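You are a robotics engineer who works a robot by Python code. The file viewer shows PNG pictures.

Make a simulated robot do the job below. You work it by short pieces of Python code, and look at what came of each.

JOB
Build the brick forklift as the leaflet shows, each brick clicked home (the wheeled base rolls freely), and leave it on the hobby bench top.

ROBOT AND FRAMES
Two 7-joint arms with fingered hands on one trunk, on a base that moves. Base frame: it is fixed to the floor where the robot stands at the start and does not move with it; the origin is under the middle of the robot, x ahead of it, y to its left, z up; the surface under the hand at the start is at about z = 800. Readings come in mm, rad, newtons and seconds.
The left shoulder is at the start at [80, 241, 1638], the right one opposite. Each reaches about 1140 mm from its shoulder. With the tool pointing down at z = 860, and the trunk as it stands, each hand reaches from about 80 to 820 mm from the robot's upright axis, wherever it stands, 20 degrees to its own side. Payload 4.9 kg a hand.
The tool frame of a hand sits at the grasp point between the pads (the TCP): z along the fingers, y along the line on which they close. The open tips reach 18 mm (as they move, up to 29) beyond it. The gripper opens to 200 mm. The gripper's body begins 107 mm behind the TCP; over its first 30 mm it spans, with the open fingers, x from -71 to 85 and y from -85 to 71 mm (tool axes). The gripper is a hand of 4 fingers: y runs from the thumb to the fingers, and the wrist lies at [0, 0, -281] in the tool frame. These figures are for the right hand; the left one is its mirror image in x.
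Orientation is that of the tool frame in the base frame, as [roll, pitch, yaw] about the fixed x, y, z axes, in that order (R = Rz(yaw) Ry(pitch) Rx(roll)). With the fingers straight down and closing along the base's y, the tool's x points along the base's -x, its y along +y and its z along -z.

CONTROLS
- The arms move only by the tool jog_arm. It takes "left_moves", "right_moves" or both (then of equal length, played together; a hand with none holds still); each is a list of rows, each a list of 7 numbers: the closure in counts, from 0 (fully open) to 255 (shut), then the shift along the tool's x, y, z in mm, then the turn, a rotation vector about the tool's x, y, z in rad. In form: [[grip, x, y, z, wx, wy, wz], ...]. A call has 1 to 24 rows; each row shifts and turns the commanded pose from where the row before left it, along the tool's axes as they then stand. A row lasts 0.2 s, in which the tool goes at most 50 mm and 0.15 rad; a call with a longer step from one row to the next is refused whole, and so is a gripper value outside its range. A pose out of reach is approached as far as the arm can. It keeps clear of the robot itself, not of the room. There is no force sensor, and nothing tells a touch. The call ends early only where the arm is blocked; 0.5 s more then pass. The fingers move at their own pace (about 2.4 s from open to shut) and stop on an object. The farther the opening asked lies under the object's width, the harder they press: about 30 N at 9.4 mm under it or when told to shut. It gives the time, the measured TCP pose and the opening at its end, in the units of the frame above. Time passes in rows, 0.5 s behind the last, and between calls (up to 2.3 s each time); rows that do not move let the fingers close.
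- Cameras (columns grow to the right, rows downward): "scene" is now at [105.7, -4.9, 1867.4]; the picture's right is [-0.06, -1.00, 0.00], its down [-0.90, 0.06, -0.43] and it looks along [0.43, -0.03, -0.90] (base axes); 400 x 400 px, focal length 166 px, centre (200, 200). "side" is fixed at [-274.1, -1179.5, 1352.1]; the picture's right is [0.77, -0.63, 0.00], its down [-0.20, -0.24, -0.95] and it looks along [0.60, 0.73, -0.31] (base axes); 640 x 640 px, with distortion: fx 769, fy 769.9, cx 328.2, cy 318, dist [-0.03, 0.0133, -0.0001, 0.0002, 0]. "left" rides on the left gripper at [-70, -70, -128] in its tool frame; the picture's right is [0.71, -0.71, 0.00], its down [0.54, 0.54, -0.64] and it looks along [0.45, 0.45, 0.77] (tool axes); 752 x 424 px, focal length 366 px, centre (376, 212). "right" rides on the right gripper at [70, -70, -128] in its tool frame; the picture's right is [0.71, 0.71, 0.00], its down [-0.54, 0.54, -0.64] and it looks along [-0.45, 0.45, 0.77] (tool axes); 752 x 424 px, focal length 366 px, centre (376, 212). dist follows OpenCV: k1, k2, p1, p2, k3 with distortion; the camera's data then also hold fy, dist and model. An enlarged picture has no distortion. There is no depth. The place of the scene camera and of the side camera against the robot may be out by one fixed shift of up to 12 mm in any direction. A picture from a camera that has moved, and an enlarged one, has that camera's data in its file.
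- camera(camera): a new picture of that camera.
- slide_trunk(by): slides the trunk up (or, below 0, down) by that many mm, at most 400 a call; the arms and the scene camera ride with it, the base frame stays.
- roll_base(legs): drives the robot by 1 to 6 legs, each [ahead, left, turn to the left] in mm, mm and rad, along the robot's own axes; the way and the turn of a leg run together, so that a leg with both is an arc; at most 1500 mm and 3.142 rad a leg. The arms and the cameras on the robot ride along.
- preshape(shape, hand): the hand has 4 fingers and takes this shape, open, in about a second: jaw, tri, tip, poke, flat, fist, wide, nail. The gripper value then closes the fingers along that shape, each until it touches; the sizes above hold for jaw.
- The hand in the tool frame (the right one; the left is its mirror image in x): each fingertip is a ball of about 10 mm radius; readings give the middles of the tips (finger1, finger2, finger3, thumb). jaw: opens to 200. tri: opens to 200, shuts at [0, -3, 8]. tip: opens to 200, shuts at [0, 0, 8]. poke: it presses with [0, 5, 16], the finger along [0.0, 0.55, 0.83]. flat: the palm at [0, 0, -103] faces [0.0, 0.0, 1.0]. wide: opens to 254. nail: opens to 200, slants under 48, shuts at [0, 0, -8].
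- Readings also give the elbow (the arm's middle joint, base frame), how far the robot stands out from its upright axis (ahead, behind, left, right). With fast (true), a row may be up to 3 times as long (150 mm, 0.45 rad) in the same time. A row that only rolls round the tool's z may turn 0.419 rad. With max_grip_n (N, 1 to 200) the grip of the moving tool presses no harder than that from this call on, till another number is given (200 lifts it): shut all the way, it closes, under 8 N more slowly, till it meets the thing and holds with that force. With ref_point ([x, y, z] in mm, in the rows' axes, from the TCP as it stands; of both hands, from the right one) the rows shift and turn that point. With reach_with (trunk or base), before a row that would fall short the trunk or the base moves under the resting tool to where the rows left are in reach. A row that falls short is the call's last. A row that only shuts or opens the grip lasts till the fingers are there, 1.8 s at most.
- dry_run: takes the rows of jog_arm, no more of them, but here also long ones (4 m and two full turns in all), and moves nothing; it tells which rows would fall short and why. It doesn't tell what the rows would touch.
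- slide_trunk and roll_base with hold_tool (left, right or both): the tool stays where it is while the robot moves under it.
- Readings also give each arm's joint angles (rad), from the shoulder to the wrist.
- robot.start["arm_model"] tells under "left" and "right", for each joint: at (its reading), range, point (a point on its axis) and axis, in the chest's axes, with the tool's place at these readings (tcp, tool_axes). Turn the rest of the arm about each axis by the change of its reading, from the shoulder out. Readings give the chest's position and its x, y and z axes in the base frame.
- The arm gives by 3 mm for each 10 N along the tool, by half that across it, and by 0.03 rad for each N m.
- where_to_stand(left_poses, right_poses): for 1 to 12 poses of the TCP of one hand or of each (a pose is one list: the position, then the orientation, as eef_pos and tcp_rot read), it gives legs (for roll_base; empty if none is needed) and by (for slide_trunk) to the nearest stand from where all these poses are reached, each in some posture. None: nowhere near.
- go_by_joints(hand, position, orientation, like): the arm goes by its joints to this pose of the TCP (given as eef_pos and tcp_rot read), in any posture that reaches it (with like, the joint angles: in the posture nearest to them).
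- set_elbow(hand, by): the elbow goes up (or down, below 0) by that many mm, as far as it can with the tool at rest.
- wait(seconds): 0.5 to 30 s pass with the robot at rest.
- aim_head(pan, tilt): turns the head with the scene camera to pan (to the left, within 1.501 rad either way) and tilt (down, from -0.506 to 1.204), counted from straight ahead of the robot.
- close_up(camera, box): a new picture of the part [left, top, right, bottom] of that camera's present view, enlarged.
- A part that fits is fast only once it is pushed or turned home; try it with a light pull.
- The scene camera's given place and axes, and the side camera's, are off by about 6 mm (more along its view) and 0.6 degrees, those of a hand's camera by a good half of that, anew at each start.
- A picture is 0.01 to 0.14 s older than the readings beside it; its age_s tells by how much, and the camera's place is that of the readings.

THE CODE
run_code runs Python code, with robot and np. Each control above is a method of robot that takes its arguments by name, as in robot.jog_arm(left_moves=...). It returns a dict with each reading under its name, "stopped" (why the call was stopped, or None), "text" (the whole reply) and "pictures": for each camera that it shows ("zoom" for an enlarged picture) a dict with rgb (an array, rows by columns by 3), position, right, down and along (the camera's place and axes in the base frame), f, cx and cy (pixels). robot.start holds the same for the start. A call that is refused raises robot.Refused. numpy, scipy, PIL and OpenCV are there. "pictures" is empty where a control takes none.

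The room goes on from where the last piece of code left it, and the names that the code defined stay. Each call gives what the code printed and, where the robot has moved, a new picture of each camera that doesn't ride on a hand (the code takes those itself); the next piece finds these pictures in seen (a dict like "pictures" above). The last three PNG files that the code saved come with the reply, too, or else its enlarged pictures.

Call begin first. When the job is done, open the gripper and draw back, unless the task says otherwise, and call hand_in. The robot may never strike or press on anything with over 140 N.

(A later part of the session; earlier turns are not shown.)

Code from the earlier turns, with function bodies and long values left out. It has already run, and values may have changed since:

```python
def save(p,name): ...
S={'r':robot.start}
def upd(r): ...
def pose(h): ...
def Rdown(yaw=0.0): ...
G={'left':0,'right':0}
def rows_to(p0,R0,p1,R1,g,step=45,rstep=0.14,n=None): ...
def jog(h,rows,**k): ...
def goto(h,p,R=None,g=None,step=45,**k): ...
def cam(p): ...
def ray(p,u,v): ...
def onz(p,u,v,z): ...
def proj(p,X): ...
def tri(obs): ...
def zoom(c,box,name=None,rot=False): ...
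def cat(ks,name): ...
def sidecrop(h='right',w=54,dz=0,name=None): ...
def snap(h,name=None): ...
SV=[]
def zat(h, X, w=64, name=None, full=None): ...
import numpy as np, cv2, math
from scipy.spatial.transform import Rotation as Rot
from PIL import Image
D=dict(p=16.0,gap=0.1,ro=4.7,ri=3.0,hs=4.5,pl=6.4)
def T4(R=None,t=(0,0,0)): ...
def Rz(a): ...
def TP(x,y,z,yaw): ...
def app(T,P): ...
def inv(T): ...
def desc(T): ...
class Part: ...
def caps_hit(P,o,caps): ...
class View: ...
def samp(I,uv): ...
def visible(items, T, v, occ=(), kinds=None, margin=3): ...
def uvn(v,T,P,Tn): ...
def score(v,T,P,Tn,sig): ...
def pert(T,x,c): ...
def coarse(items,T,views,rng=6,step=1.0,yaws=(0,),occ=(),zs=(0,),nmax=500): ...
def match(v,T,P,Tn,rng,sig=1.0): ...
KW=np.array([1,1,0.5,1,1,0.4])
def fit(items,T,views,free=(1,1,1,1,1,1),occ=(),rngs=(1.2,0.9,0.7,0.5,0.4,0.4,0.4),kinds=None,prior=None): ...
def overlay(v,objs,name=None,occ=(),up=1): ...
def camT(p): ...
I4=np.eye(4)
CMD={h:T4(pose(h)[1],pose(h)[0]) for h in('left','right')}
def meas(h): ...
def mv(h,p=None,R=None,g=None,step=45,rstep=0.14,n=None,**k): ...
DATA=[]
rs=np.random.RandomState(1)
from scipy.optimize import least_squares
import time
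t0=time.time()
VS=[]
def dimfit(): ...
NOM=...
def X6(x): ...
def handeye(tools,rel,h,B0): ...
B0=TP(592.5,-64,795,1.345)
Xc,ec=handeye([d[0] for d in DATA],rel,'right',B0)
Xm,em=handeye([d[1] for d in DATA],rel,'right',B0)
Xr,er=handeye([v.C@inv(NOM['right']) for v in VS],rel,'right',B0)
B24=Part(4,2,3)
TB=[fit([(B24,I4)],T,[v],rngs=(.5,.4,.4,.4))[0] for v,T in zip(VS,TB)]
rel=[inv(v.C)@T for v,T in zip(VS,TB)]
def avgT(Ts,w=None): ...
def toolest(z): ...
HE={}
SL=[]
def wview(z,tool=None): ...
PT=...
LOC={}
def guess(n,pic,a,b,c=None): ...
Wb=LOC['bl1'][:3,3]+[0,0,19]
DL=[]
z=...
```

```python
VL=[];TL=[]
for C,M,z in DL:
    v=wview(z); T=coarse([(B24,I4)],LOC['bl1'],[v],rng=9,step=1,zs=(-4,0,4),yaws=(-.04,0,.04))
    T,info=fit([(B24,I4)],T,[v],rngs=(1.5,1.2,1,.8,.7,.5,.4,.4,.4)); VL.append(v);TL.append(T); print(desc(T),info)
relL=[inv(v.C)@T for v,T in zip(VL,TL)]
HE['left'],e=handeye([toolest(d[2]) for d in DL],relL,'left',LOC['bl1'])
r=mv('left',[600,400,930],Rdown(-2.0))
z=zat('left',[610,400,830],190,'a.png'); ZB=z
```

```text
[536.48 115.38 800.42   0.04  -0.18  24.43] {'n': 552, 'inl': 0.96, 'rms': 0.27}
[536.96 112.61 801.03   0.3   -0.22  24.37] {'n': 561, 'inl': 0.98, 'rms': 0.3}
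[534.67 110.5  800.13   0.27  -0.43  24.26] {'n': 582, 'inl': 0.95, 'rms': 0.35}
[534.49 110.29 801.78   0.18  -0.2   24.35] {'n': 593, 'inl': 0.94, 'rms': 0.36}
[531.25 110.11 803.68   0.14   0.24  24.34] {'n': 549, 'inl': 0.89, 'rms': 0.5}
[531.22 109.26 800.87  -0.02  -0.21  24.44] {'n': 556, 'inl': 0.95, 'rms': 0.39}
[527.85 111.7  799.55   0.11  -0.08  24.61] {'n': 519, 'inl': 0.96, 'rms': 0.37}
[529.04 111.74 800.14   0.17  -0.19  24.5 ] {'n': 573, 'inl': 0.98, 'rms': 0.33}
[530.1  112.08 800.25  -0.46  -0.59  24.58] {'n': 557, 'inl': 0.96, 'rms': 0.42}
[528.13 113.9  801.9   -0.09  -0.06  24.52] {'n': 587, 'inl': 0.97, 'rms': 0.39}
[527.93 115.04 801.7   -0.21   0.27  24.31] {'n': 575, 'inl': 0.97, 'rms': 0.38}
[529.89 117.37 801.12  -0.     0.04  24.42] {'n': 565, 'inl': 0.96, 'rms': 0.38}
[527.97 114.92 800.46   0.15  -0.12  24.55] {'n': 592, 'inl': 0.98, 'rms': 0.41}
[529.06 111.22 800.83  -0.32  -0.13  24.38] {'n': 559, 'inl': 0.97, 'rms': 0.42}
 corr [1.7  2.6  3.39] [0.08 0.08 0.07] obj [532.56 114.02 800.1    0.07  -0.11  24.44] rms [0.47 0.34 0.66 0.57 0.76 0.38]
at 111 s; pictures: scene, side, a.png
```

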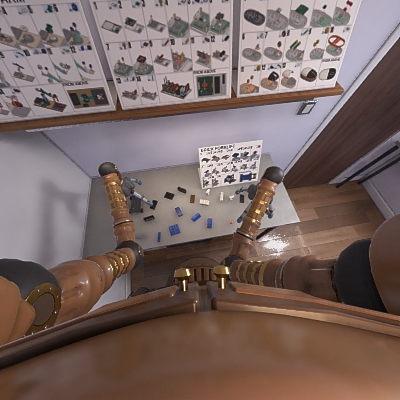

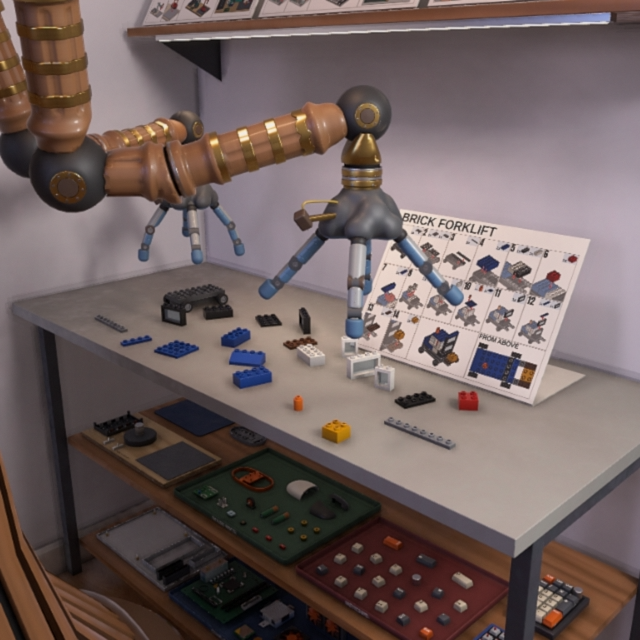

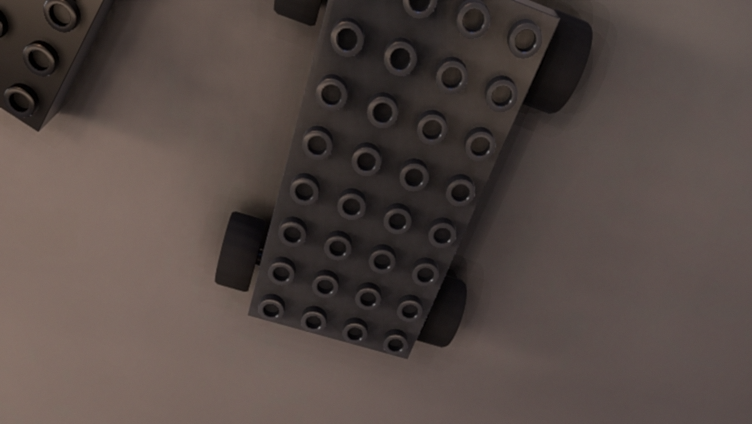

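```python
def pnp(v,P,uv):
    K=np.array([[v.f,0,v.cx],[0,v.f,v.cy],[0,0,1.]])
    ok,rv,tv=cv2.solvePnP(np.array(P,float),np.array(uv,float),K,None,flags=cv2.SOLVEPNP_SQPNP)
    return v.C@T4(cv2.Rodrigues(rv)[0],tv.ravel())
BASE=[(PT['base'],T4(None,(0,0,-6.4)))]
v=wview(ZB)
TBASE=pnp(v,[(56,-24,4.2),(56,24,4.2),(-56,24,4.2),(-40,-24,4.2),(8,8,4.2)],[(271,307),(395,343),(525,37),(347,37),(397,219)]); print(desc(TBASE))
TBASE,info=fit(BASE,TBASE,[v],kinds=(0,3,4,5)); print(desc(TBASE),info)
overlay(v,[(BASE,TBASE)],'a.png')
LOC['bl1']=TP(532.56,114.02,800,np.radians(24.44))
guess('black',SL[0],(500,39),(520,4),(519,7))
sd=seen['side']
print('orange',onz(sd,298,409,800),'yellow',onz(sd,337,436,800),'bl2',onz(sd,252,381,800),'white',onz(sd,311,361,800),'black',onz(sd,218,315,800))
u,vv=proj(sd,TBASE[:3,3])[0]; zoom('side',[u-55,vv-45,u+55,vv+65],'b.png')
r=robot.close_up(camera='scene',box=[115,150,275,250]); save(r['pictures']['zoom'],'c.png')
```

```text
[601.29 401.84 831.68   0.63   0.13   1.54]
[601.77 402.09 832.61   0.03   0.14   1.5 ] {'n': 1636, 'inl': 0.92, 'rms': 0.33}
black [596.06 292.28 -21.59] 25.9
orange [ 444.98 -222.43  800.  ] yellow [ 431.44 -341.82  800.  ] bl2 [453.44 -70.46 800.  ] white [601.18 -59.48 800.  ] black [616.09 312.96 800.  ]
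at 111 s; pictures: a.png, b.png, c.png
```

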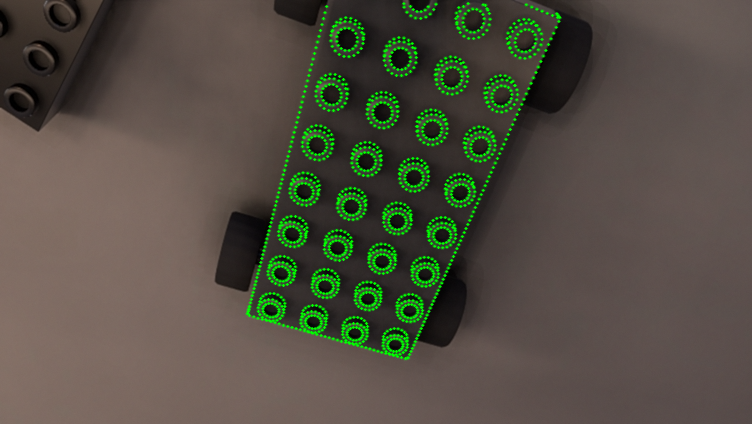

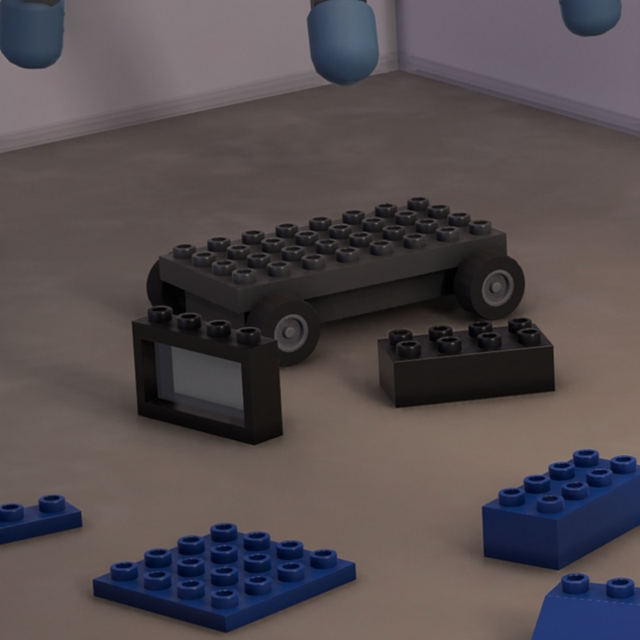

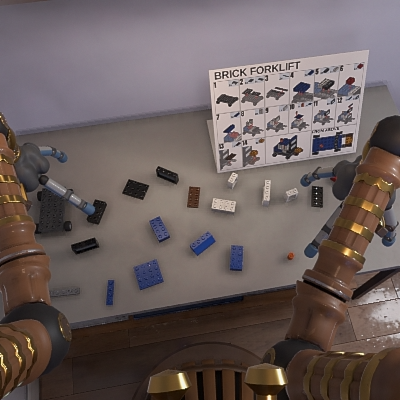

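```python
r=mv('right',[420,-220,990],Rdown(-np.pi/4)); SV.append(snap('right','a.png'))
r=mv('left',[600,260,990],Rdown(-2.3)); SL.append(snap('left','b.png'))
def ozv(v,u,z):
    d=v.C[:3,:3]@np.array([(u[0]-v.cx)/v.f,(u[1]-v.cy)/v.f,1]); return v.C[:3,3]+d*(z-v.C[2,3])/d[2]
print(ozv(wview(SV[0]),(303,252),801),ozv(wview(SV[1]),(482,216),801),ozv(wview(SV[2]),(322,228),801),ozv(wview(SV[2]),(347,315),801))
print('edge',ozv(wview(SL[1]),(85,186),800),ozv(wview(SL[1]),(600,138),800),ozv(wview(SL[2]),(620,125),800))
```

```text
[ 747.59 -473.29  801.  ] [705.35 -50.94 801.  ] [704.52 -53.9  801.  ] [889.05 -32.79 801.  ]
edge [261.25 697.61 800.  ] [319.47 154.12 800.  ] [ 350.16 -120.99  800.  ]
at 114 s; pictures: scene, side, a.png, b.png
```

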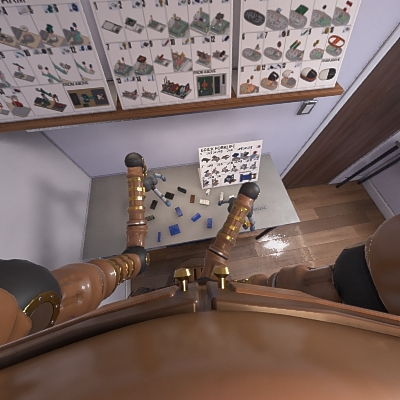

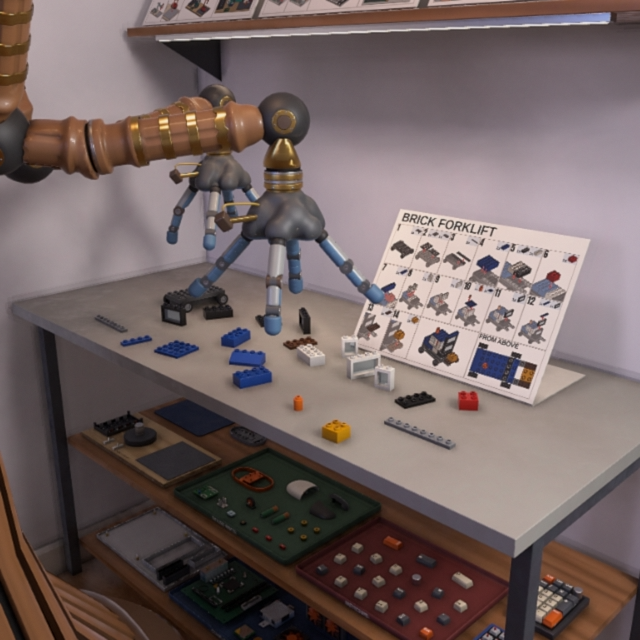

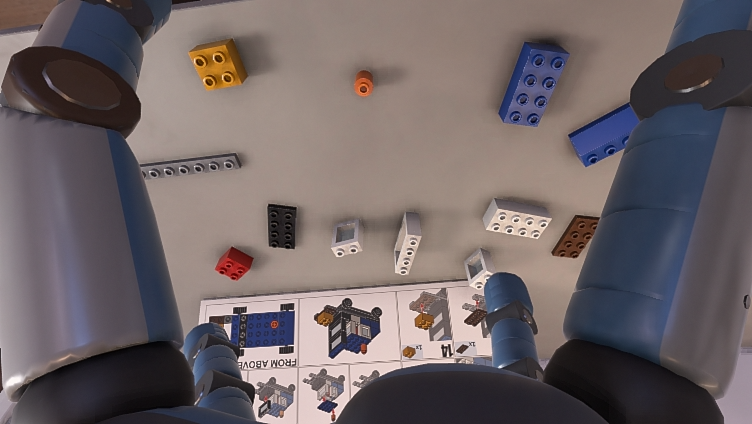

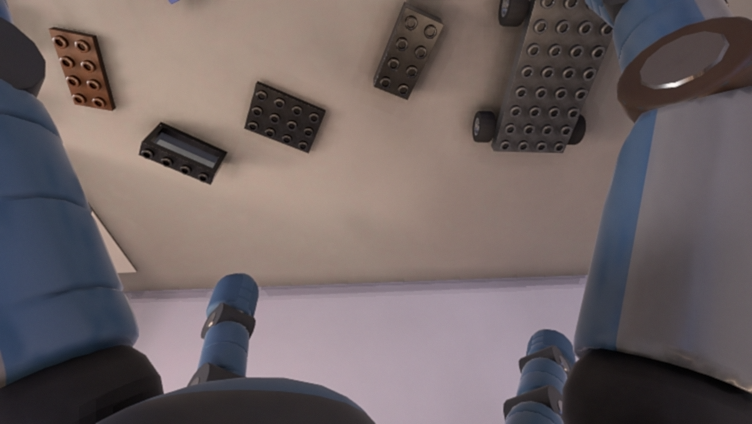

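```python
guess('yellow',SV[3],(201,61),(221,57),(215,70)); guess('orange',SV[3],(363,89),(373,89),(363,89)); guess('bl2',SV[3],(538,59),(517,116),(536,90))
guess('black',SL[2+1],(411,22),(384,81),(408,55)); guess('p34',SL[3],(261,95),(315,116),(284,119)); guess('k1',SL[3],(147,154),(203,177))
guess('k2',SL[0],(450,149),(505,135)); guess('g2',SL[1],(306,90),(435,82)); guess('p14',SL[1],(538,65),(520,117)); guess('roof',SL[2],(308,45),(362,28),(344,61))
# slope: local +x points to the stud row
guess('slope',SV[2],(343,71),(388,35)); T=LOC['slope']; LOC['slope']=T@TP(0,0,0,-np.pi/2)@T4(None,(-8,0,0))
src=dict(g1=SV[0],p24=SV[0],red=SV[0],wa=SV[0],w4=SV[1],wb=SV[1],brown=SV[2],slope=SV[2],k1=SV[2],p34=SL[3],k2=SL[0],g2=SL[1],p14=SL[1],roof=SL[2],yellow=SV[3],orange=SV[3],bl2=SV[3],black=SL[3])
FLAT=(1,1,0,0,0,1); tiles=[]
for n,pic in src.items():
    v=wview(pic); it=[(PT[n],I4)]
    T=coarse(it,LOC[n],[v],rng=4,step=1,yaws=np.radians([-6,-3,0,3,6])); T,info=fit(it,T,[v],FLAT,rngs=(1.5,1,1,1)); LOC[n]=T; print(n,desc(T)[[0,1,5]],info)
    im=overlay(v,[(it,T)],up=2); u=(v.pr(app(T,[0,0,10]))*2).astype(int); im=np.pad(im,((100,100),(100,100),(0,0)))
    tiles.append(im[u[1]:u[1]+200,u[0]:u[0]+200])
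Image.fromarray(np.vstack([np.hstack(tiles[i:i+6]) for i in(0,6,12)])).save('a.png')
def topmap(name,extra=()):
    im=np.full((640,1200,3),235,np.uint8); f=lambda P:np.c_[600-P[:,1],900-P[:,0]].round().astype(np.int32)
    cv2.polylines(im,[f(np.array([[705,-51],[747.6,-473],[930,-455],[889,-33.]]))],True,(200,0,0),2)
    cv2.line(im,*map(tuple,f(np.array([[261,698],[402,-620.]]))),(0,0,0),1)
    for x in range(300,900,100): cv2.putText(im,str(x),(0,900-x),0,.4,(0,0,0)); cv2.line(im,(30,900-x),(1200,900-x),(215,215,215),1)
    for y in range(-500,600,100): cv2.putText(im,str(y),(600-y,635),0,.4,(0,0,0)); cv2.line(im,(600-y,0),(600-y,620),(215,215,215),1)
    for n,T in list(LOC.items())+[('base',TBASE)]:
        p=PT[n]; cv2.polylines(im,[f(app(T,[[-p.a,-p.b,0],[p.a,-p.b,0],[p.a,p.b,0],[-p.a,p.b,0]]))],True,(0,0,200),1); cv2.putText(im,n,tuple(f(T[None,:3,3])[0]+[12,0]),0,.45,(0,0,0))
    for P,rr in extra:
        for q,r_ in zip(f(P),rr): cv2.circle(im,tuple(q),int(r_),(0,160,0),1)
    Image.fromarray(im).save(name)
topmap('b.png')
```

```text
yellow [ 419.84 -349.02  100.05] 16.9
orange [ 435.94 -231.14   89.7 ] 8.3
bl2 [437.53 -88.14  -5.79] 48.0
black [591.5  286.52 -20.4 ] 47.6
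p34 [657.44 182.05  69.68] 48.8
k1 [692.15  88.74  62.74] 47.8
k2 [494.23 309.46 -73.31] 48.0
g2 [376.14 382.98 -86.46] 113.3
p14 [370.5 242.5 175.9] 47.2
roof [414.09 144.76 -73.98] 46.5
slope [492.34   3.46 127.07] 46.0
g1 [ 524.99 -425.03   97.53] {'n': 660, 'inl': 0.87, 'rms': 0.42}
p24 [ 608.16 -332.88   -9.33] {'n': 571, 'inl': 0.9, 'rms': 0.5}
red [ 664.17 -401.23  137.16] {'n': 342, 'inl': 0.94, 'rms': 0.47}
wa [ 609.33 -254.12  107.23] {'n': 254, 'inl': 0.89, 'rms': 0.42}
w4 [ 619.97 -185.77  169.7 ] {'n': 410, 'inl': 0.79, 'rms': 0.51}
wb [666.13 -93.5  148.32] {'n': 252, 'inl': 0.85, 'rms': 0.38}
brown [627.02  18.38  -7.78] {'n': 572, 'inl': 0.9, 'rms': 0.44}
slope [485.65  -0.92  36.68] {'n': 403, 'inl': 0.9, 'rms': 0.47}
k1 [692.46  90.17  61.63] {'n': 408, 'inl': 0.89, 'rms': 0.44}
p34 [661.35 180.95  67.85] {'n': 763, 'inl': 0.87, 'rms': 0.51}
k2 [492.08 308.   -74.56] {'n': 409, 'inl': 0.96, 'rms': 0.48}
g2 [375.31 382.78 -87.29] {'n': 648, 'inl': 0.89, 'rms': 0.48}
p14 [368.72 240.47 178.09] {'n': 348, 'inl': 0.94, 'rms': 0.43}
roof [410.73 144.34 -73.25] {'n': 1013, 'inl': 0.91, 'rms': 0.47}
yellow [ 420.31 -350.09  100.19] {'n': 342, 'inl': 0.93, 'rms': 0.36}
orange [ 436.23 -230.63  -61.71] {'n': 110, 'inl': 0.84, 'rms': 0.38}
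bl2 [439.6  -87.26  -7.73] {'n': 595, 'inl': 0.92, 'rms': 0.43}
black [594.65 286.33 -18.33] {'n': 588, 'inl': 0.85, 'rms': 0.53}
at 114 s; pictures: a.png, b.png
```

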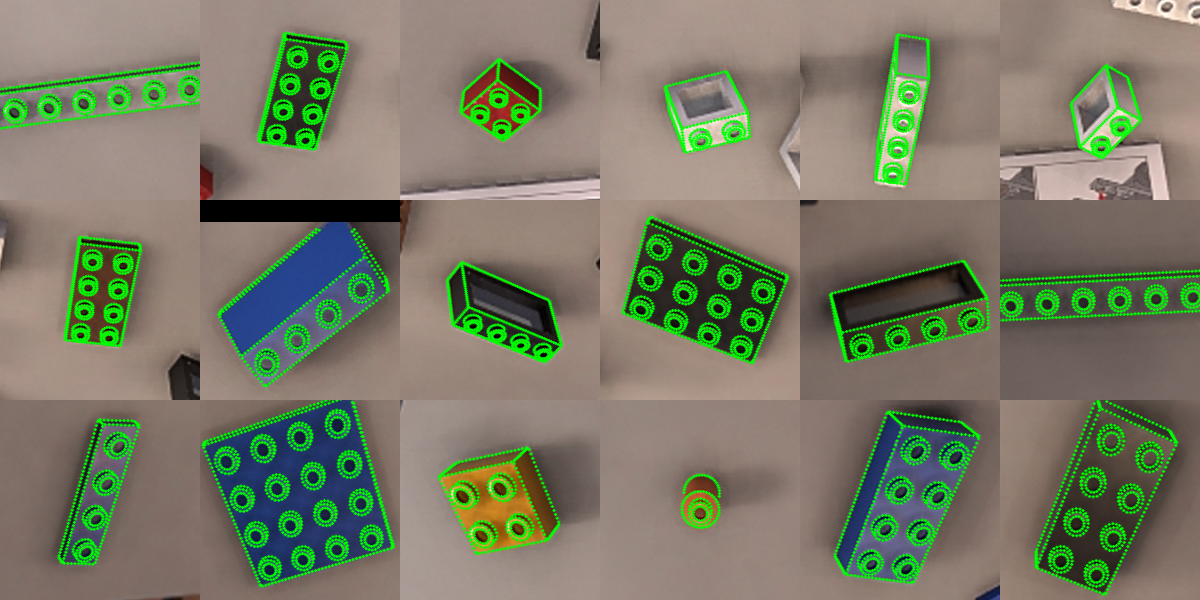

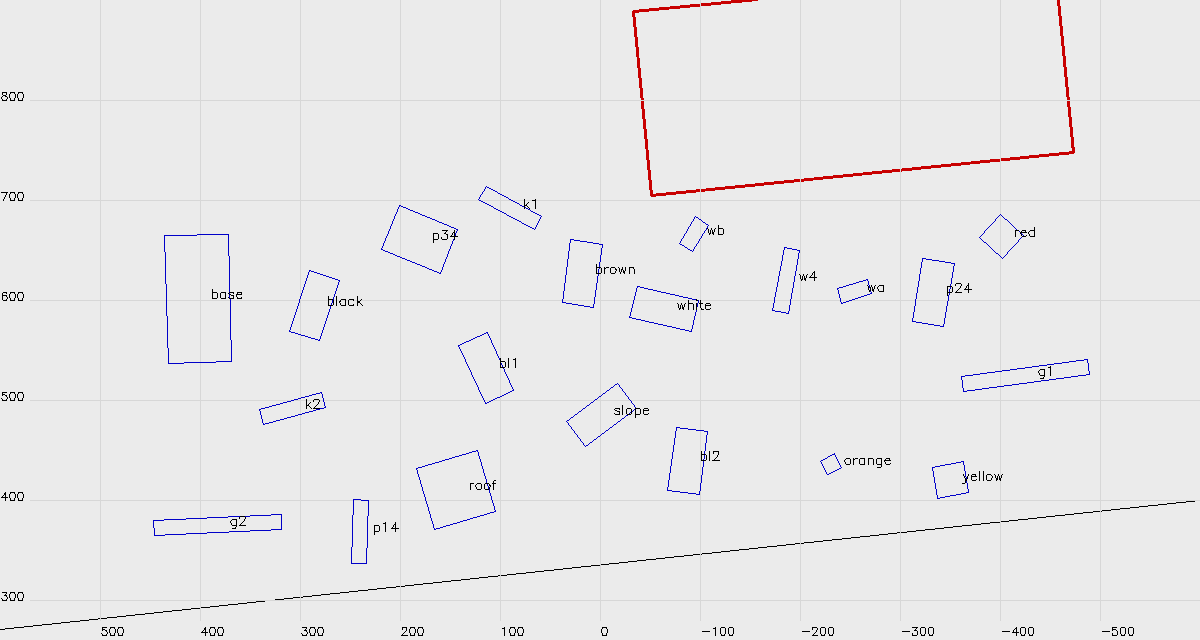

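```python
def chain(pts,rr,n=5):
    P=[];R=[]
    for k in range(len(pts)-1):
        m=max(2,int(np.linalg.norm(np.subtract(pts[k+1],pts[k]))/7))
        for t in np.arange(m)/m: P.append(np.array(pts[k])*(1-t)+np.array(pts[k+1])*t); R.append(rr[k]*(1-t)+rr[k+1]*t)
    return P,R
def handsph(w,side=145):
    P=[];R=[];K=[]
    for s in(-1,1):
        a,b=chain([(0,s*(w/2+10),8),(0,s*(w/2+28),-13),(0,s*(w/2+50-0.1*(w-32)),-49),(0,s*57,-107)],[10,13,13,14]);P+=a;R+=b;K+=[0]*len(a)
        a,b=chain([(s*145,0,-12),(s*57,0,-107)],[12.5,14]);P+=a;R+=b;K+=[1]*len(a)
    for x,y in[(0,0),(40,0),(-40,0),(0,40),(0,-40)]: P.append((x,y,-135));R.append(35);K.append(2)
    return np.array(P,float),np.array(R,float),np.array(K)
def boxd(P,T,lo,hi):
    q=app(inv(T),P); d=np.maximum(np.array(lo)-q,q-np.array(hi)); return np.linalg.norm(np.maximum(d,0),axis=1)+np.minimum(d.max(1),0)
def partd(P,pt,T):
    q=app(inv(T),P); out=np.full(len(P),1e9)
    for lo,hi in pt.boxes:
        d=np.maximum(np.array(lo)-q,q-np.array(hi)); out=np.minimum(out,np.linalg.norm(np.maximum(d,0),axis=1)+np.minimum(d.max(1),0))
    c=np.array(pt.cyl); dr=np.hypot(q[:,None,0]-c[:,0],q[:,None,1]-c[:,1])-c[:,2]; dz=np.maximum(c[:,3]-q[:,None,2],q[:,None,2]-c[:,4])
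    return np.minimum(out,(np.hypot(np.maximum(dr,0),np.maximum(dz,0))+np.minimum(np.maximum(dr,dz),0)).min(1))
TLEAF=TP(705,-51,800,math.atan2(42.6,422))@T4(Rot.from_euler('y',np.radians(29)).as_matrix())
# build plan in the vehicle frame (origin: middle of the base's top, +x to the forks)
def slot(i0,i1,j0,j1,lv,yaw): return TP(((i0+i1+1)/2-4)*16,((j0+j1+1)/2-2)*16,lv*6.4,yaw)
h2=np.pi/2
SLOT=dict(p34=slot(0,2,0,3,0,h2),p24=slot(4,7,1,2,0,0),g1=slot(3,10,0,0,0,0),g2=slot(3,10,3,3,0,0),bl1=slot(0,1,0,3,1,h2),bl2=slot(2,3,0,3,1,h2),white=slot(4,5,0,3,1,h2),black=slot(6,7,0,3,1,h2),
 red=slot(2,3,1,2,4,0),slope=slot(0,1,0,3,4,0),wa=slot(2,3,0,0,4,0),wb=slot(2,3,3,3,4,0),w4=slot(5,5,0,3,4,h2),roof=slot(2,5,0,3,10,0),orange=slot(2,2,1,1,11,0),k1=slot(7,7,0,3,4,h2),k2=slot(7,7,0,3,10,h2),p14=slot(7,7,0,3,16,h2),brown=slot(9,10,0,3,1,h2),yellow=slot(9,10,1,2,2,0))
ORDER=list(SLOT); DONE=[]
def clear(Tt,w,skip=(),TB_=None,done=None,loose=None,top=3,sph=None):
    P,R,K=handsph(w) if sph is None else sph; X=app(Tt,P); TB_=TBASE if TB_ is None else TB_; done=DONE if done is None else done; out={}
    for n in (LOC if loose is None else loose):
        if n in skip or n in done: continue
        if np.linalg.norm(LOC[n][:2,3]-Tt[:2,3])<300: out[n]=(partd(X,PT[n],LOC[n])-R).min()
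    for n in done:
        if n not in skip: out['V.'+n]=(partd(X,PT[n],TB_@SLOT[n])-R).min()
    if 'base' not in skip: out['base']=(partd(X,PT['base'],TB_@BASE[0][1])-R).min()
    out['wheel']=min((boxd(X,TB_,(sx*48-14.5,sy*40-7,-33),(sx*48+14.5,sy*40+7,-3.5))-R).min() for sx in(-1,1) for sy in(-1,1))
    out['leaf']=(boxd(X,TLEAF,(0,-425,0),(100,0,315))-R).min()
    m=K>0; out['table']=(X[m,2]-R[m]-800).min()
    return [(k,round(float(v),1)) for k,v in sorted(out.items(),key=lambda kv:kv[1])[:top]]
# grasp: axis ('x' or 'y' of the part), ball-centre point in the part frame
GR=dict(p34=('x',(0,0,10.3)),p24=('y',(0,0,10.3)),g1=('y',(32,0,10.3)),g2=('y',(32,0,10.3)),bl1=('x',(0,0,14)),bl2=('x',(0,0,14)),white=('x',(0,0,14)),black=('x',(0,0,14)),red=('x',(0,0,15.5)),
 slope=('y',(4,0,13)),wa=('x',(0,0,34.5)),wb=('x',(0,0,34.5)),w4=('x',(0,0,32)),roof=('x',(0,0,10.3)),orange=('x',(0,0,15.5)),k1=('x',(0,0,32)),k2=('x',(0,0,32)),p14=('y',(0,0,10.3)),brown=('x',(0,0,10.3)),yellow=('x',(0,0,15.5)))
def gpose(n,flip=0,tilt=0,dyaw=0,gr=None):
    ax,c=GR[n] if gr is None else gr
    R=Rdown((-h2 if ax=='x' else 0)+np.pi*flip+dyaw)@Rot.from_euler('y',tilt).as_matrix()
    return T4(R,np.array(c)-8*R[:,2]), 2*(PT[n].a if ax=='x' else PT[n].b)
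TB1=TP(522,-172,832.5,np.radians(-84))
for k,n in enumerate(ORDER):
    res=[]
    for t in(0,-0.08,0.08):
        Gp,w=gpose(n,tilt=t); res.append(clear(LOC[n]@Gp,w+12,(n,),TB1,ORDER[:k],top=1)[0])
    Gp,w=gpose(n)
    print(n,res,'| place',clear(TB1@SLOT[n]@Gp,w,(n,),TB1,ORDER[:k],top=2))
```

```text
p34 [('table', 17.8), ('table', 6.1), ('table', 6.1)] | place [('wheel', 3.8), ('base', 4.4)]
p24 [('leaf', -11.2), ('leaf', -3.9), ('leaf', -17.8)] | place [('base', -2.9), ('wheel', 5.7)]
g1 [('base', -1.2), ('base', 3.8), ('wheel', -0.2)] | place [('V.p24', 6.7), ('V.p34', 7.7)]
g2 [('table', 17.8), ('table', 6.1), ('table', 6.1)] | place [('V.p24', 6.7), ('V.p34', 7.7)]
bl1 [('white', 7.1), ('table', 9.8), ('white', 0.3)] | place [('V.p34', 7.2), ('base', 12.0)]
bl2 [('V.bl1', -2.0), ('V.bl1', 1.3), ('V.bl1', -5.3)] | place [('V.p34', 7.2), ('V.g2', 7.2)]
white [('leaf', -16.2), ('leaf', -8.9), ('leaf', -22.8)] | place [('V.g1', 7.2), ('V.g2', 7.2)]
black [('k2', 14.1), ('table', 9.8), ('table', 9.8)] | place [('V.g1', 7.2), ('V.g2', 7.2)]
red [('leaf', -24.1), ('leaf', -17.2), ('leaf', -30.5)] | place [('V.bl1', 1.9), ('V.white', 1.9)]
slope [('table', 20.5), ('table', 8.8), ('table', 8.8)] | place [('V.bl1', 6.2), ('V.bl2', 10.5)]
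wa [('leaf', -9.3), ('leaf', -1.9), ('leaf', -15.9)] | place [('V.slope', 1.1), ('V.red', 10.0)]
wb [('leaf', 16.9), ('wheel', 8.1), ('leaf', 16.0)] | place [('V.slope', 1.1), ('V.red', 10.0)]
w4 [('V.wb', -12.2), ('V.white', -12.6), ('V.wb', -15.1)] | place [('V.wa', 16.2), ('V.wb', 16.2)]
roof [('table', 17.8), ('table', 6.1), ('table', 6.1)] | place [('V.w4', 4.4), ('V.wb', 11.7)]
orange [('V.roof', -15.8), ('V.white', -15.0), ('V.roof', -15.7)] | place [('V.roof', 1.3), ('V.wa', 11.1)]
k1 [('brown', 22.9), ('brown', 22.9), ('brown', 22.9)] | place [('V.w4', 16.2), ('V.roof', 17.0)]
k2 [('p14', 35.6), ('table', 27.8), ('p14', 25.7)] | place [('V.k1', 20.7), ('V.roof', 26.6)]
p14 [('table', 17.8), ('table', 6.1), ('table', 6.1)] | place [('V.k2', 4.4), ('V.roof', 29.9)]
brown [('table', 17.8), ('table', 6.1), ('table', 6.1)] | place [('V.slope', -16.3), ('V.roof', -15.0)]
yellow [('table', 23.0), ('table', 11.3), ('table', 11.3)] | place [('V.k1', -17.5), ('V.k2', -8.7)]
at 114 s; pictures: none, as the robot has not moved
```

```python
def gcount(w): return int(round(255*(1-w/200.)))
def tips(h): return np.array(S['r'][h+'_fingertips'],float)
def sync(h,k=0.5): CMD[h]=avgT([CMD[h],meas(h)],[1-k,k])
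def rel(h,dT,g=None,step=20,n=None,**k):
    C=CMD[h]@dT; return mv(h,C[:3,3],C[:3,:3],g,step,n=n,**k)
def mvT(h,T,g=None,**k): return mv(h,T[:3,3],T[:3,:3],g,**k)
def up(h,dz,step=20,**k): return mv(h,CMD[h][:3,3]+[0,0,dz],step=step,**k)
def grip(h,g,n=1,**k):
    G[h]=g; return jog(h,[[g,0,0,0,0,0,0]]*n,**k)
def yawof(R): return math.atan2(-R[0,1],R[1,1])
def travel(h,T,zsafe=960,g=None):
    # up, across (turning by the way that keeps the wrist in range), down
    C=CMD[h].copy(); z=max(zsafe,T[2,3]); rows=[]
    if g is not None: G[h]=g
    y0=YAW(h,C); y1=YAW(h,T); pts=[]
    if C[2,3]<zsafe-1: C2=C.copy(); C2[2,3]=zsafe; pts.append(C2)
    A=pts[-1] if pts else C; B=T.copy(); B[2,3]=z
    if abs(y1-y0)>2.0: pts.append(T4(Rdown((y0+y1)/2),(A[:3,3]+B[:3,3])/2))
    pts.append(B)
    if z>T[2,3]+0.01: pts.append(T)
    for Q in pts:
        rows+=rows_to(C[:3,3],C[:3,:3],Q[:3,3],Q[:3,:3],G[h],35,0.12); C=Q
    r=jog(h,rows); CMD[h]=T.copy()
    e=desc(inv(CMD[h])@meas(h))
    if np.abs(e[:3]).max()>5 or np.abs(e[3:]).max()>1.2: print('!! travel off',e); CMD[h]=meas(h)
    else: sync(h)
    return r
def YAW(h,T):
    # yaw unwrapped round the middle of the wrist's range at that place
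    sh=241 if h=='left' else -241; mid=-np.pi/2+math.atan2(T[1,3]-sh,T[0,3]-80)
    y=yawof(T[:3,:3]); return mid+(y-mid+np.pi)%(2*np.pi)-np.pi
def j7(h,T):
    sh=241 if h=='left' else -241; return YAW(h,T)-(-np.pi/2+math.atan2(T[1,3]-sh,T[0,3]-80))
def fcaps(h,Tt):
    t=tips(h); w=t[1,1]-t[3,1]-20; P,R,K=handsph(max(w,0)); P=P+[0,(t[1,1]+t[3,1])/2,0]; R=np.maximum(R,12.5)+1.5
    m=K<2; return [(c,r_) for c,r_ in zip(app(Tt,P[m]),R[m])]
def corners(items,T):
    return np.vstack([app(T@L,[[sx*p.a,sy*p.b,z] for sx in(-1,1) for sy in(-1,1) for z in(0,p.h+4.2)]) for p,L in items])
def shot(h,X,margin=8,tool=None,wmin=63):
    # enlarged picture round the world points X; returns a View in the world frame
    Tt=meas(h) if tool is None else tool; C=Tt@HE[h]; q=(np.atleast_2d(X)-C[:3,3])@C[:3,:3]; uv=np.c_[365.5*q[:,0]/q[:,2]+376,365.5*q[:,1]/q[:,2]+212]
    lo=np.maximum(uv.min(0)-margin,0); hi=np.minimum(uv.max(0)+margin,[752,424]); c=(lo+hi)/2
    w=min(376,max(wmin,(hi[0]-lo[0])/2,(hi[1]-lo[1])/2*752/424)); hh=w*424/752
    u=min(max(c[0],w),752-w); v=min(max(c[1],hh),424-hh)
    z=dict(zoom(h,[u-w,v-hh,u+w,v+hh])); z['tp'],z['tR']=pose(h); z['h']=h
    Tt=toolest(z) if tool is None else tool; V=View(z,Tt@HE[h],fcaps(h,Tt)); V.tool=Tt; V.h=h
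    return V
UPR=(1,1,1,0,0,1); ALL=(1,1,1,1,1,1)
def locate(h,items,T,free=UPR,rng=3,yaws=(0,),occ=(),kinds=None,V=None,zs=(0,)):
    if V is None: V=shot(h,corners(items,T))
    T=coarse(items,T,[V],rng=rng,step=0.75,yaws=yaws,occ=occ,zs=zs); T,info=fit(items,T,[V],free,occ,kinds=kinds)
    return T,info,V
def flat(T): return TP(*T[:3,3],math.atan2(T[1,0],T[0,0]))
def state(h): 
    r=S['r']; print(h,'cmd',desc(CMD[h])[:3],'meas-cmd',desc(inv(CMD[h])@meas(h)),'open',r[h+'_opening'],r[h+'_fingertips'])
r=mv('right',[470,-480,1000],Rdown(-np.pi/2+0.3)); sync('right')
Gb=T4(Rdown(0),(0,0,-5+8))
print(clear(flat(TBASE)@Gb,84,('base',)))
travel('left',T4(None,(0,0,45))@flat(TBASE)@Gb,g=gcount(84))
TBASE,info,V=locate('left',BASE,flat(TBASE),kinds=(0,3,4,5)); print(desc(TBASE),info)
rel('left',inv(V.tool)@TBASE@Gb,step=12); state('left')
T2,info,V=locate('left',BASE,TBASE,kinds=(0,3,4,5)); print(desc(T2),info,desc(inv(V.tool)@T2@Gb))
overlay(V,[(BASE,T2)],'a.png')
```

```text
[('wheel', 23.9), ('black', 29.1), ('table', 35.1)]
[602.09 402.9  832.66   0.     0.     1.54] {'n': 1727, 'inl': 0.94, 'rms': 0.34}
left cmd [601.64 402.33 834.16] meas-cmd [-0.79 -2.26 -1.44 -0.16  0.01  0.2 ] open 83.3 [[-146.1, -0.2, -13.1], [-0.4, 52.1, 7.5], [145.6, 0.1, -12.7], [-0.1, -50.2, 8.2]]
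[601.94 402.26 833.     0.     0.     1.5 ] {'n': 1753, 'inl': 0.94, 'rms': 0.37} [-0.62  1.64  0.36  0.09 -0.06 -0.1 ]
at 124 s; pictures: scene, side, a.png
```

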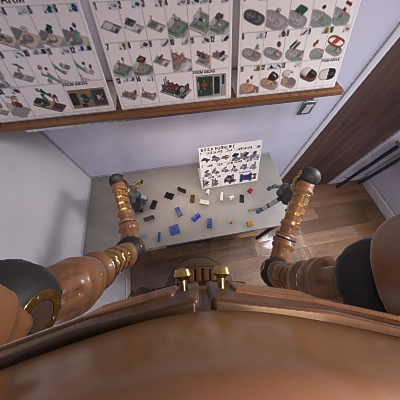

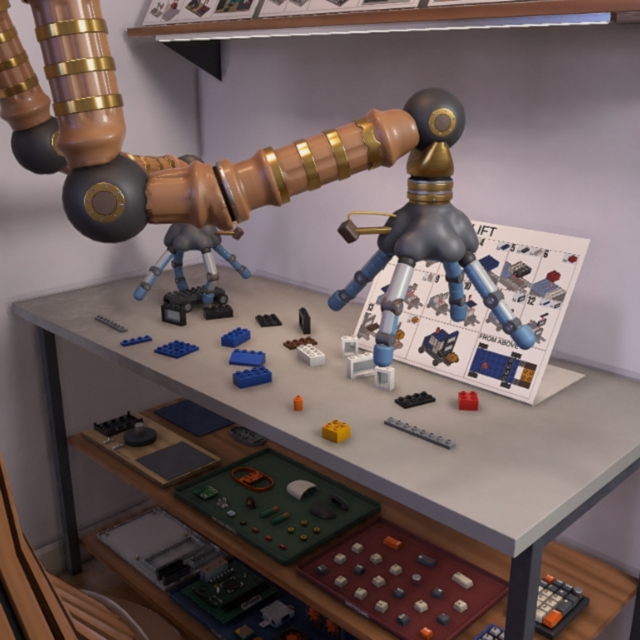

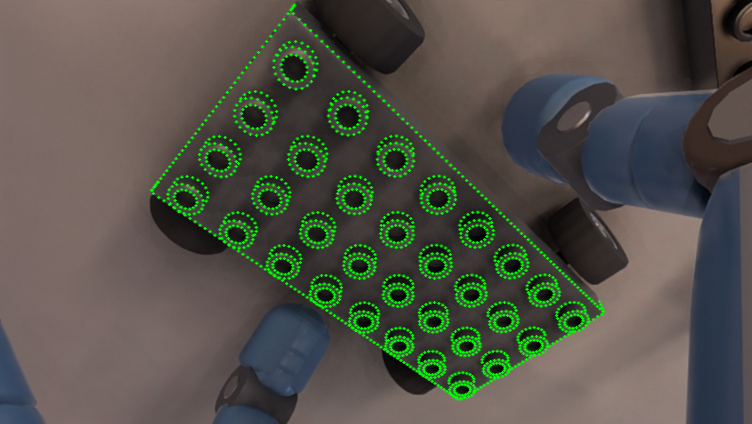

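```python
def blank(): Image.new('RGB',(8,8)).save('a.png')
def err():
    global T2
    V=shot('left',corners(BASE,T2)); T2,info=fit(BASE,T2,[V],ALL,kinds=(0,3,4,5),rngs=(2,1.5,1,.7,.5,.4,.4)); E=inv(V.tool)@T2@Gb; return E
E=err(); print('now',desc(E))
upd(robot.wait(seconds=1.0)); E=err(); print('wait',desc(E))
for k in range(3):
    rel('left',E); E=err(); print('corr',desc(E),S['r']['time'])
for d in [(0.5,0,0),(0,0.5,0),(0,0,-0.5),(-0.5,-0.5,0.5)]:
    rel('left',T4(None,d)); E=err(); print(d,desc(E))
blank()
```

```text
now [-0.66  1.63  0.34  0.11 -0.09 -0.09]
wait [-0.92  2.07  0.35  0.11 -0.05 -0.1 ]
corr [ 0.14 -0.32 -0.21  0.09 -0.03 -0.12] 125.2
corr [-0.21 -0.3   0.27 -0.39 -0.11  0.4 ] 125.5
corr [ 0.79 -0.2  -0.77  0.07 -0.15 -0.11] 125.9
(0.5, 0, 0) [-0.29 -0.18 -0.4   0.13 -0.17 -0.09]
(0, 0.5, 0) [-0.27 -1.   -0.21  0.12 -0.17 -0.08]
(0, 0, -0.5) [-0.26 -1.03 -0.06  0.11 -0.15 -0.07]
(-0.5, -0.5, 0.5) [ 0.7   0.22  0.24  0.12 -0.14 -0.1 ]
at 128 s; pictures: scene, side, a.png
```

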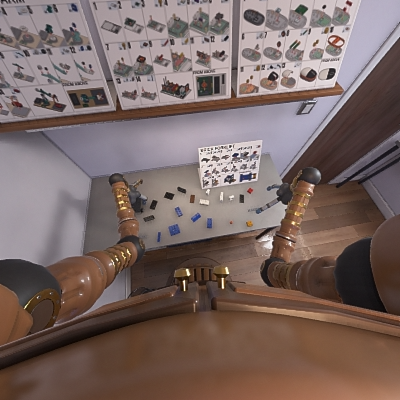

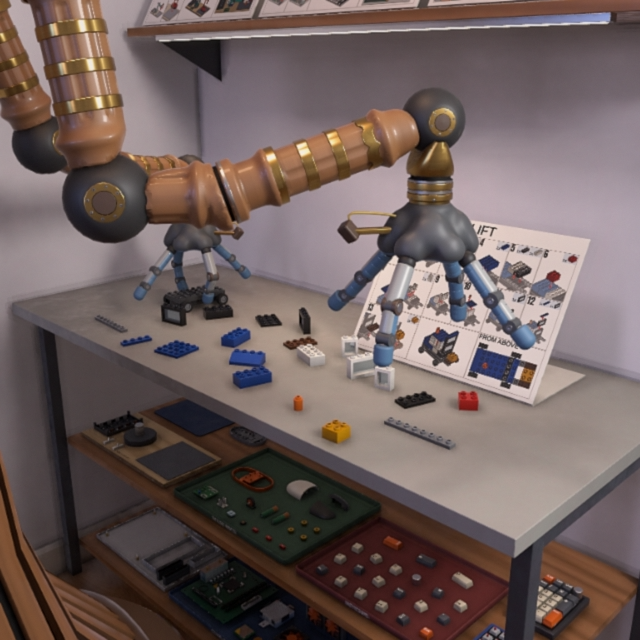

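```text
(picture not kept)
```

```python
def settle(s=0.6): return upd(robot.wait(seconds=s))
settle(); E=err(); print(desc(E)); rel('left',T4(None,E[:3,3])); settle(); E=err(); print(desc(E))
grip('left',255,3,max_grip_n=12); state('left'); E=err(); print('gripped',desc(E))
up('left',16,step=8); settle(); state('left')
T2=meas('left')@E@inv(Gb); E=err(); print('lifted',desc(E))
V=shot('left',corners(BASE,T2)); overlay(V,[(BASE,T2)],'a.png')
def side(X,w=54,name='b.png'):
    u,v=proj(robot.start['pictures']['side'],X)[0]; return zoom('side',[u-w,v-w,u+w,v+w],name)
side(T2[:3,3]);
```

```text
[ 0.63  0.16  0.23  0.1  -0.15 -0.1 ]
[-0.42  0.2  -0.54  0.1  -0.15 -0.09]
left cmd [601.97 403.95 833.52] meas-cmd [-0.11 -0.85 -1.48 -0.08  0.2   0.02] open 59.8 [[-126.4, 0.3, 2.0], [0.5, 41.6, 8.2], [131.3, -0.1, -1.1], [0.6, -37.2, 8.0]]
gripped [-0.35  1.38  0.43 -1.82  0.87  0.02]
left cmd [601.97 403.95 849.52] meas-cmd [ 0.52 -2.24  0.22 -0.08  0.2   0.02] open 59.8 [[-123.8, 0.2, 2.8], [0.5, 41.6, 8.2], [130.1, 0.1, 0.5], [0.6, -37.2, 8.0]]
lifted [-0.58  2.15  1.2  -2.02  2.16 -0.26]
at 133 s; pictures: scene, side, a.png, b.png
```

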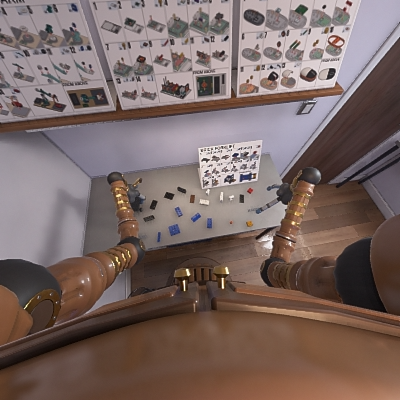

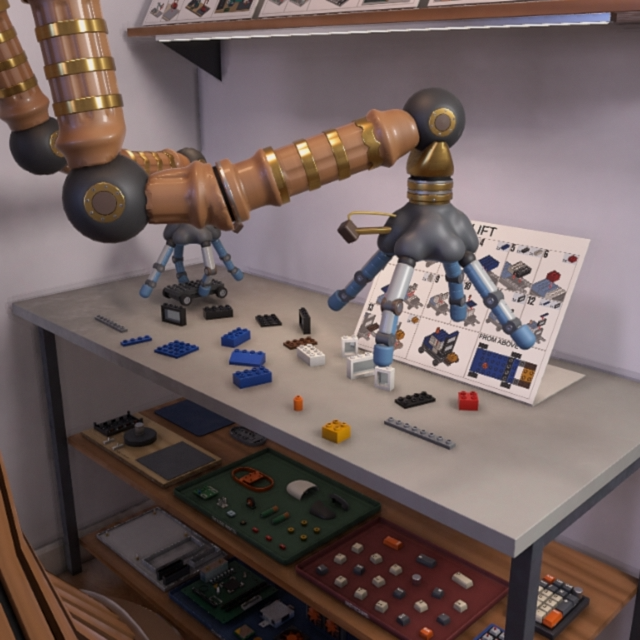

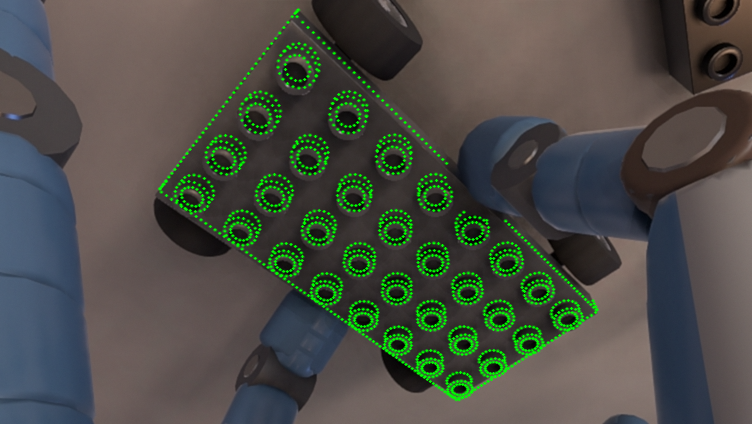

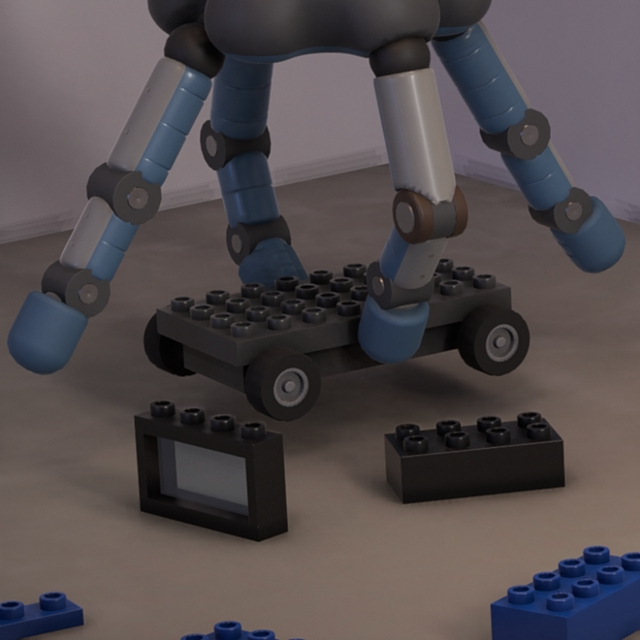

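```python
def track(V,items,T,free=ALL,occ=(),rng=3,kinds=None,zs=(-2,0,2),yaws=(0,)):
    T=coarse(items,T,[V],rng=rng,step=0.75,zs=zs,occ=occ,yaws=yaws)
    return fit(items,T,[V],free,occ,kinds=kinds,rngs=(1.5,1.2,1,1,.8,.7,.5,.5,.4,.4,.4,.4))
for k in range(3):
    V=shot('left',corners(BASE,T2)); T2,info=track(V,BASE,flat(T2),kinds=(0,3,4,5)); print(desc(inv(V.tool)@T2@Gb),info)
    settle(1.5); state('left')
overlay(V,[(BASE,T2)],'a.png')
```

```text
[-0.45  2.19 -0.86  0.   -0.1  -0.08] {'n': 1743, 'inl': 0.95, 'rms': 0.37}
left cmd [601.97 403.95 849.52] meas-cmd [ 0.52 -2.24  0.32 -0.08  0.2   0.02] open 59.8 [[-123.8, 0.2, 2.8], [0.5, 41.6, 8.2], [130.1, 0.1, 0.5], [0.6, -37.2, 8.0]]
[-0.46  2.18 -0.86  0.01 -0.1  -0.08] {'n': 1744, 'inl': 0.95, 'rms': 0.37}
left cmd [601.97 403.95 849.52] meas-cmd [ 0.52 -2.24  0.32 -0.08  0.2   0.02] open 59.8 [[-123.8, 0.2, 2.8], [0.5, 41.6, 8.2], [130.1, 0.1, 0.5], [0.6, -37.2, 8.0]]
[-0.46  2.18 -0.86  0.01 -0.1  -0.08] {'n': 1743, 'inl': 0.95, 'rms': 0.37}
left cmd [601.97 403.95 849.52] meas-cmd [ 0.42 -2.24  0.32 -0.08  0.2   0.02] open 59.8 [[-123.8, 0.2, 2.8], [0.5, 41.6, 8.2], [130.1, 0.1, 0.5], [0.6, -37.2, 8.0]]
at 137 s; pictures: scene, side, a.png
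```

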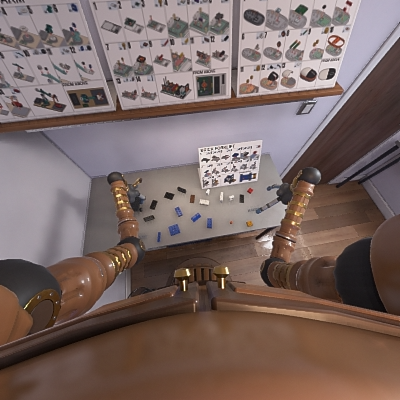

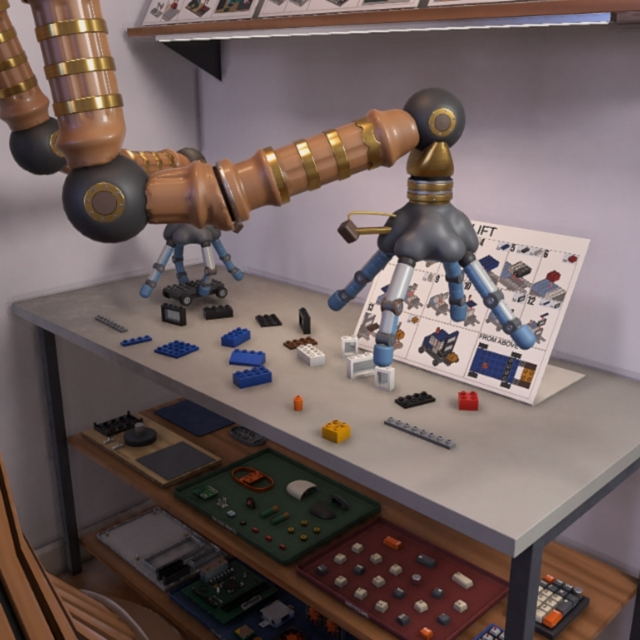

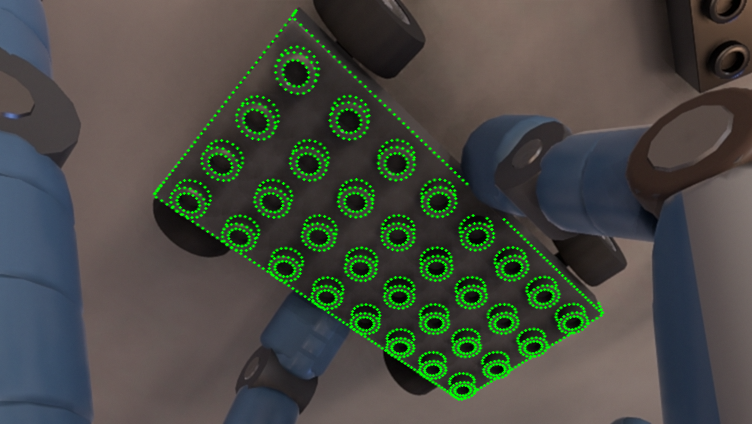

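```python
def handsph(w,sag=(0,1),dy=0):
    P=[];R=[];K=[]
    for s in(-1,1):
        a,b=chain([(0,s*(w/2+10)+dy,8),(0,s*(w/2+28)+dy,-13),(0,s*(w/2+50-0.1*(w-32))+dy,-49),(0,s*57,-107)],[10,13,13,14]);P+=a;R+=b;K+=[0]*len(a)
        for q in sag:
            a,b=chain([(s*(145-21*q),0,-12+15*q),(s*57,0,-107)],[12,14]);P+=a;R+=b;K+=[1]*len(a)
    for x,y in[(0,0),(40,0),(-40,0),(0,40),(0,-40)]: P.append((x,y,-135));R.append(35);K.append(2)
    return np.array(P,float),np.array(R,float),np.array(K)
for x,y in[(520,-175),(505,-185),(505,-200),(500,-215),(510,-225),(510,-160)]:
    Tb=TP(x,y,832.7,np.radians(-84))
    foot=app(Tb,[[sx*48+dx,sy*47,-18] for sx in(-1,1) for sy in(-1,1) for dx in(-14,0,14)])
    print(x,y,clear(Tb@Gb,76,('base',),TB_=TBASE),min((round(partd(foot,PT[n],LOC[n]).min()),n) for n in LOC))
```

```text
520 -175 [('w4', -1.0), ('slope', 14.6), ('table', 20.7)] (11, 'bl2')
505 -185 [('w4', 7.9), ('bl2', 15.2), ('table', 20.7)] (19, 'orange')
505 -200 [('w4', 7.3), ('bl2', 11.2), ('orange', 15.4)] (19, 'orange')
500 -215 [('orange', 3.8), ('bl2', 8.8), ('w4', 18.5)] (23, 'orange')
510 -225 [('orange', 8.1), ('g1', 16.0), ('bl2', 18.3)] (34, 'orange')
510 -160 [('slope', 6.6), ('w4', 13.3), ('table', 20.7)] (-2, 'bl2')
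at 137 s; pictures: none, as the robot has not moved
```

```python
HB=inv(V.tool)@T2   # base in the hand
Tb=TP(505,-193,832.7,np.radians(-84))
r=mv('right',[430,-560,1020],Rdown(-np.pi/2)); sync('right')
Tt=T4(None,(0,0,50))@Tb@inv(HB)
travel('left',Tt,zsafe=930); settle(); state('left'); print(S['r']['left_joint angles'],S['r']['left_elbow'])
T2=meas('left')@HB
V=shot('left',corners(BASE,T2)); T2,info=track(V,BASE,T2,kinds=(0,3,4,5)); print(desc(inv(V.tool)@T2@Gb),info,desc(T2))
blank()
```

```text
left cmd [ 502.79 -192.43  885.42] meas-cmd [ 0.33  0.04 -0.58  0.02  0.04  0.03] open 59.8 [[-128.9, 0.4, -0.2], [0.0, 39.7, 6.5], [129.4, 0.2, 0.8], [0.6, -37.2, 8.0]]
[-0.714, 0.353, -0.129, 1.162, 0.042, -1.511, 0.935] [222.8, 110.4, 1232.3]
[-0.75  1.58 -0.95 -0.94  0.04 -0.03] {'n': 1739, 'inl': 0.95, 'rms': 0.39} [ 503.92 -193.24  884.48    0.9     0.17  -84.11]
at 144 s; pictures: scene, side, a.png
```

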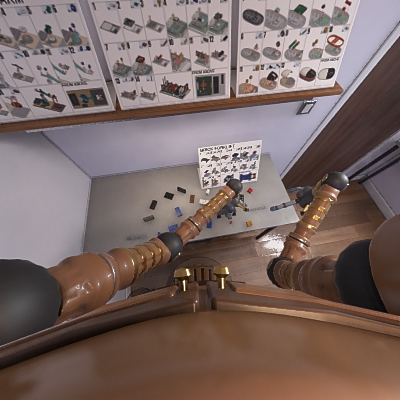

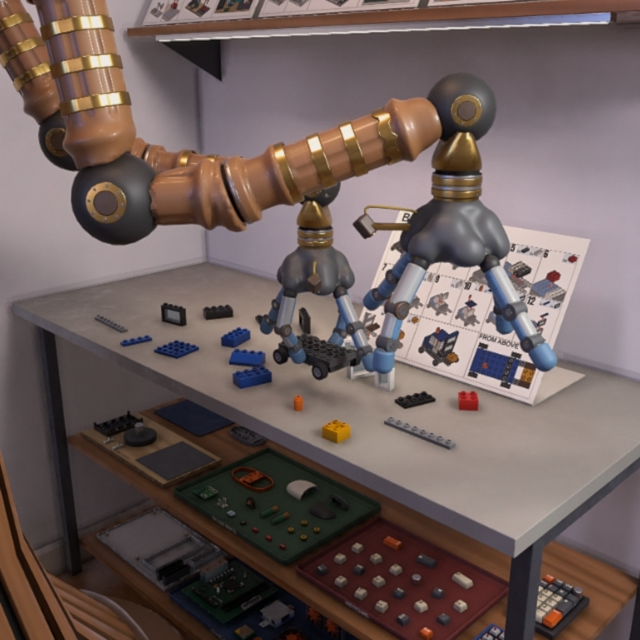

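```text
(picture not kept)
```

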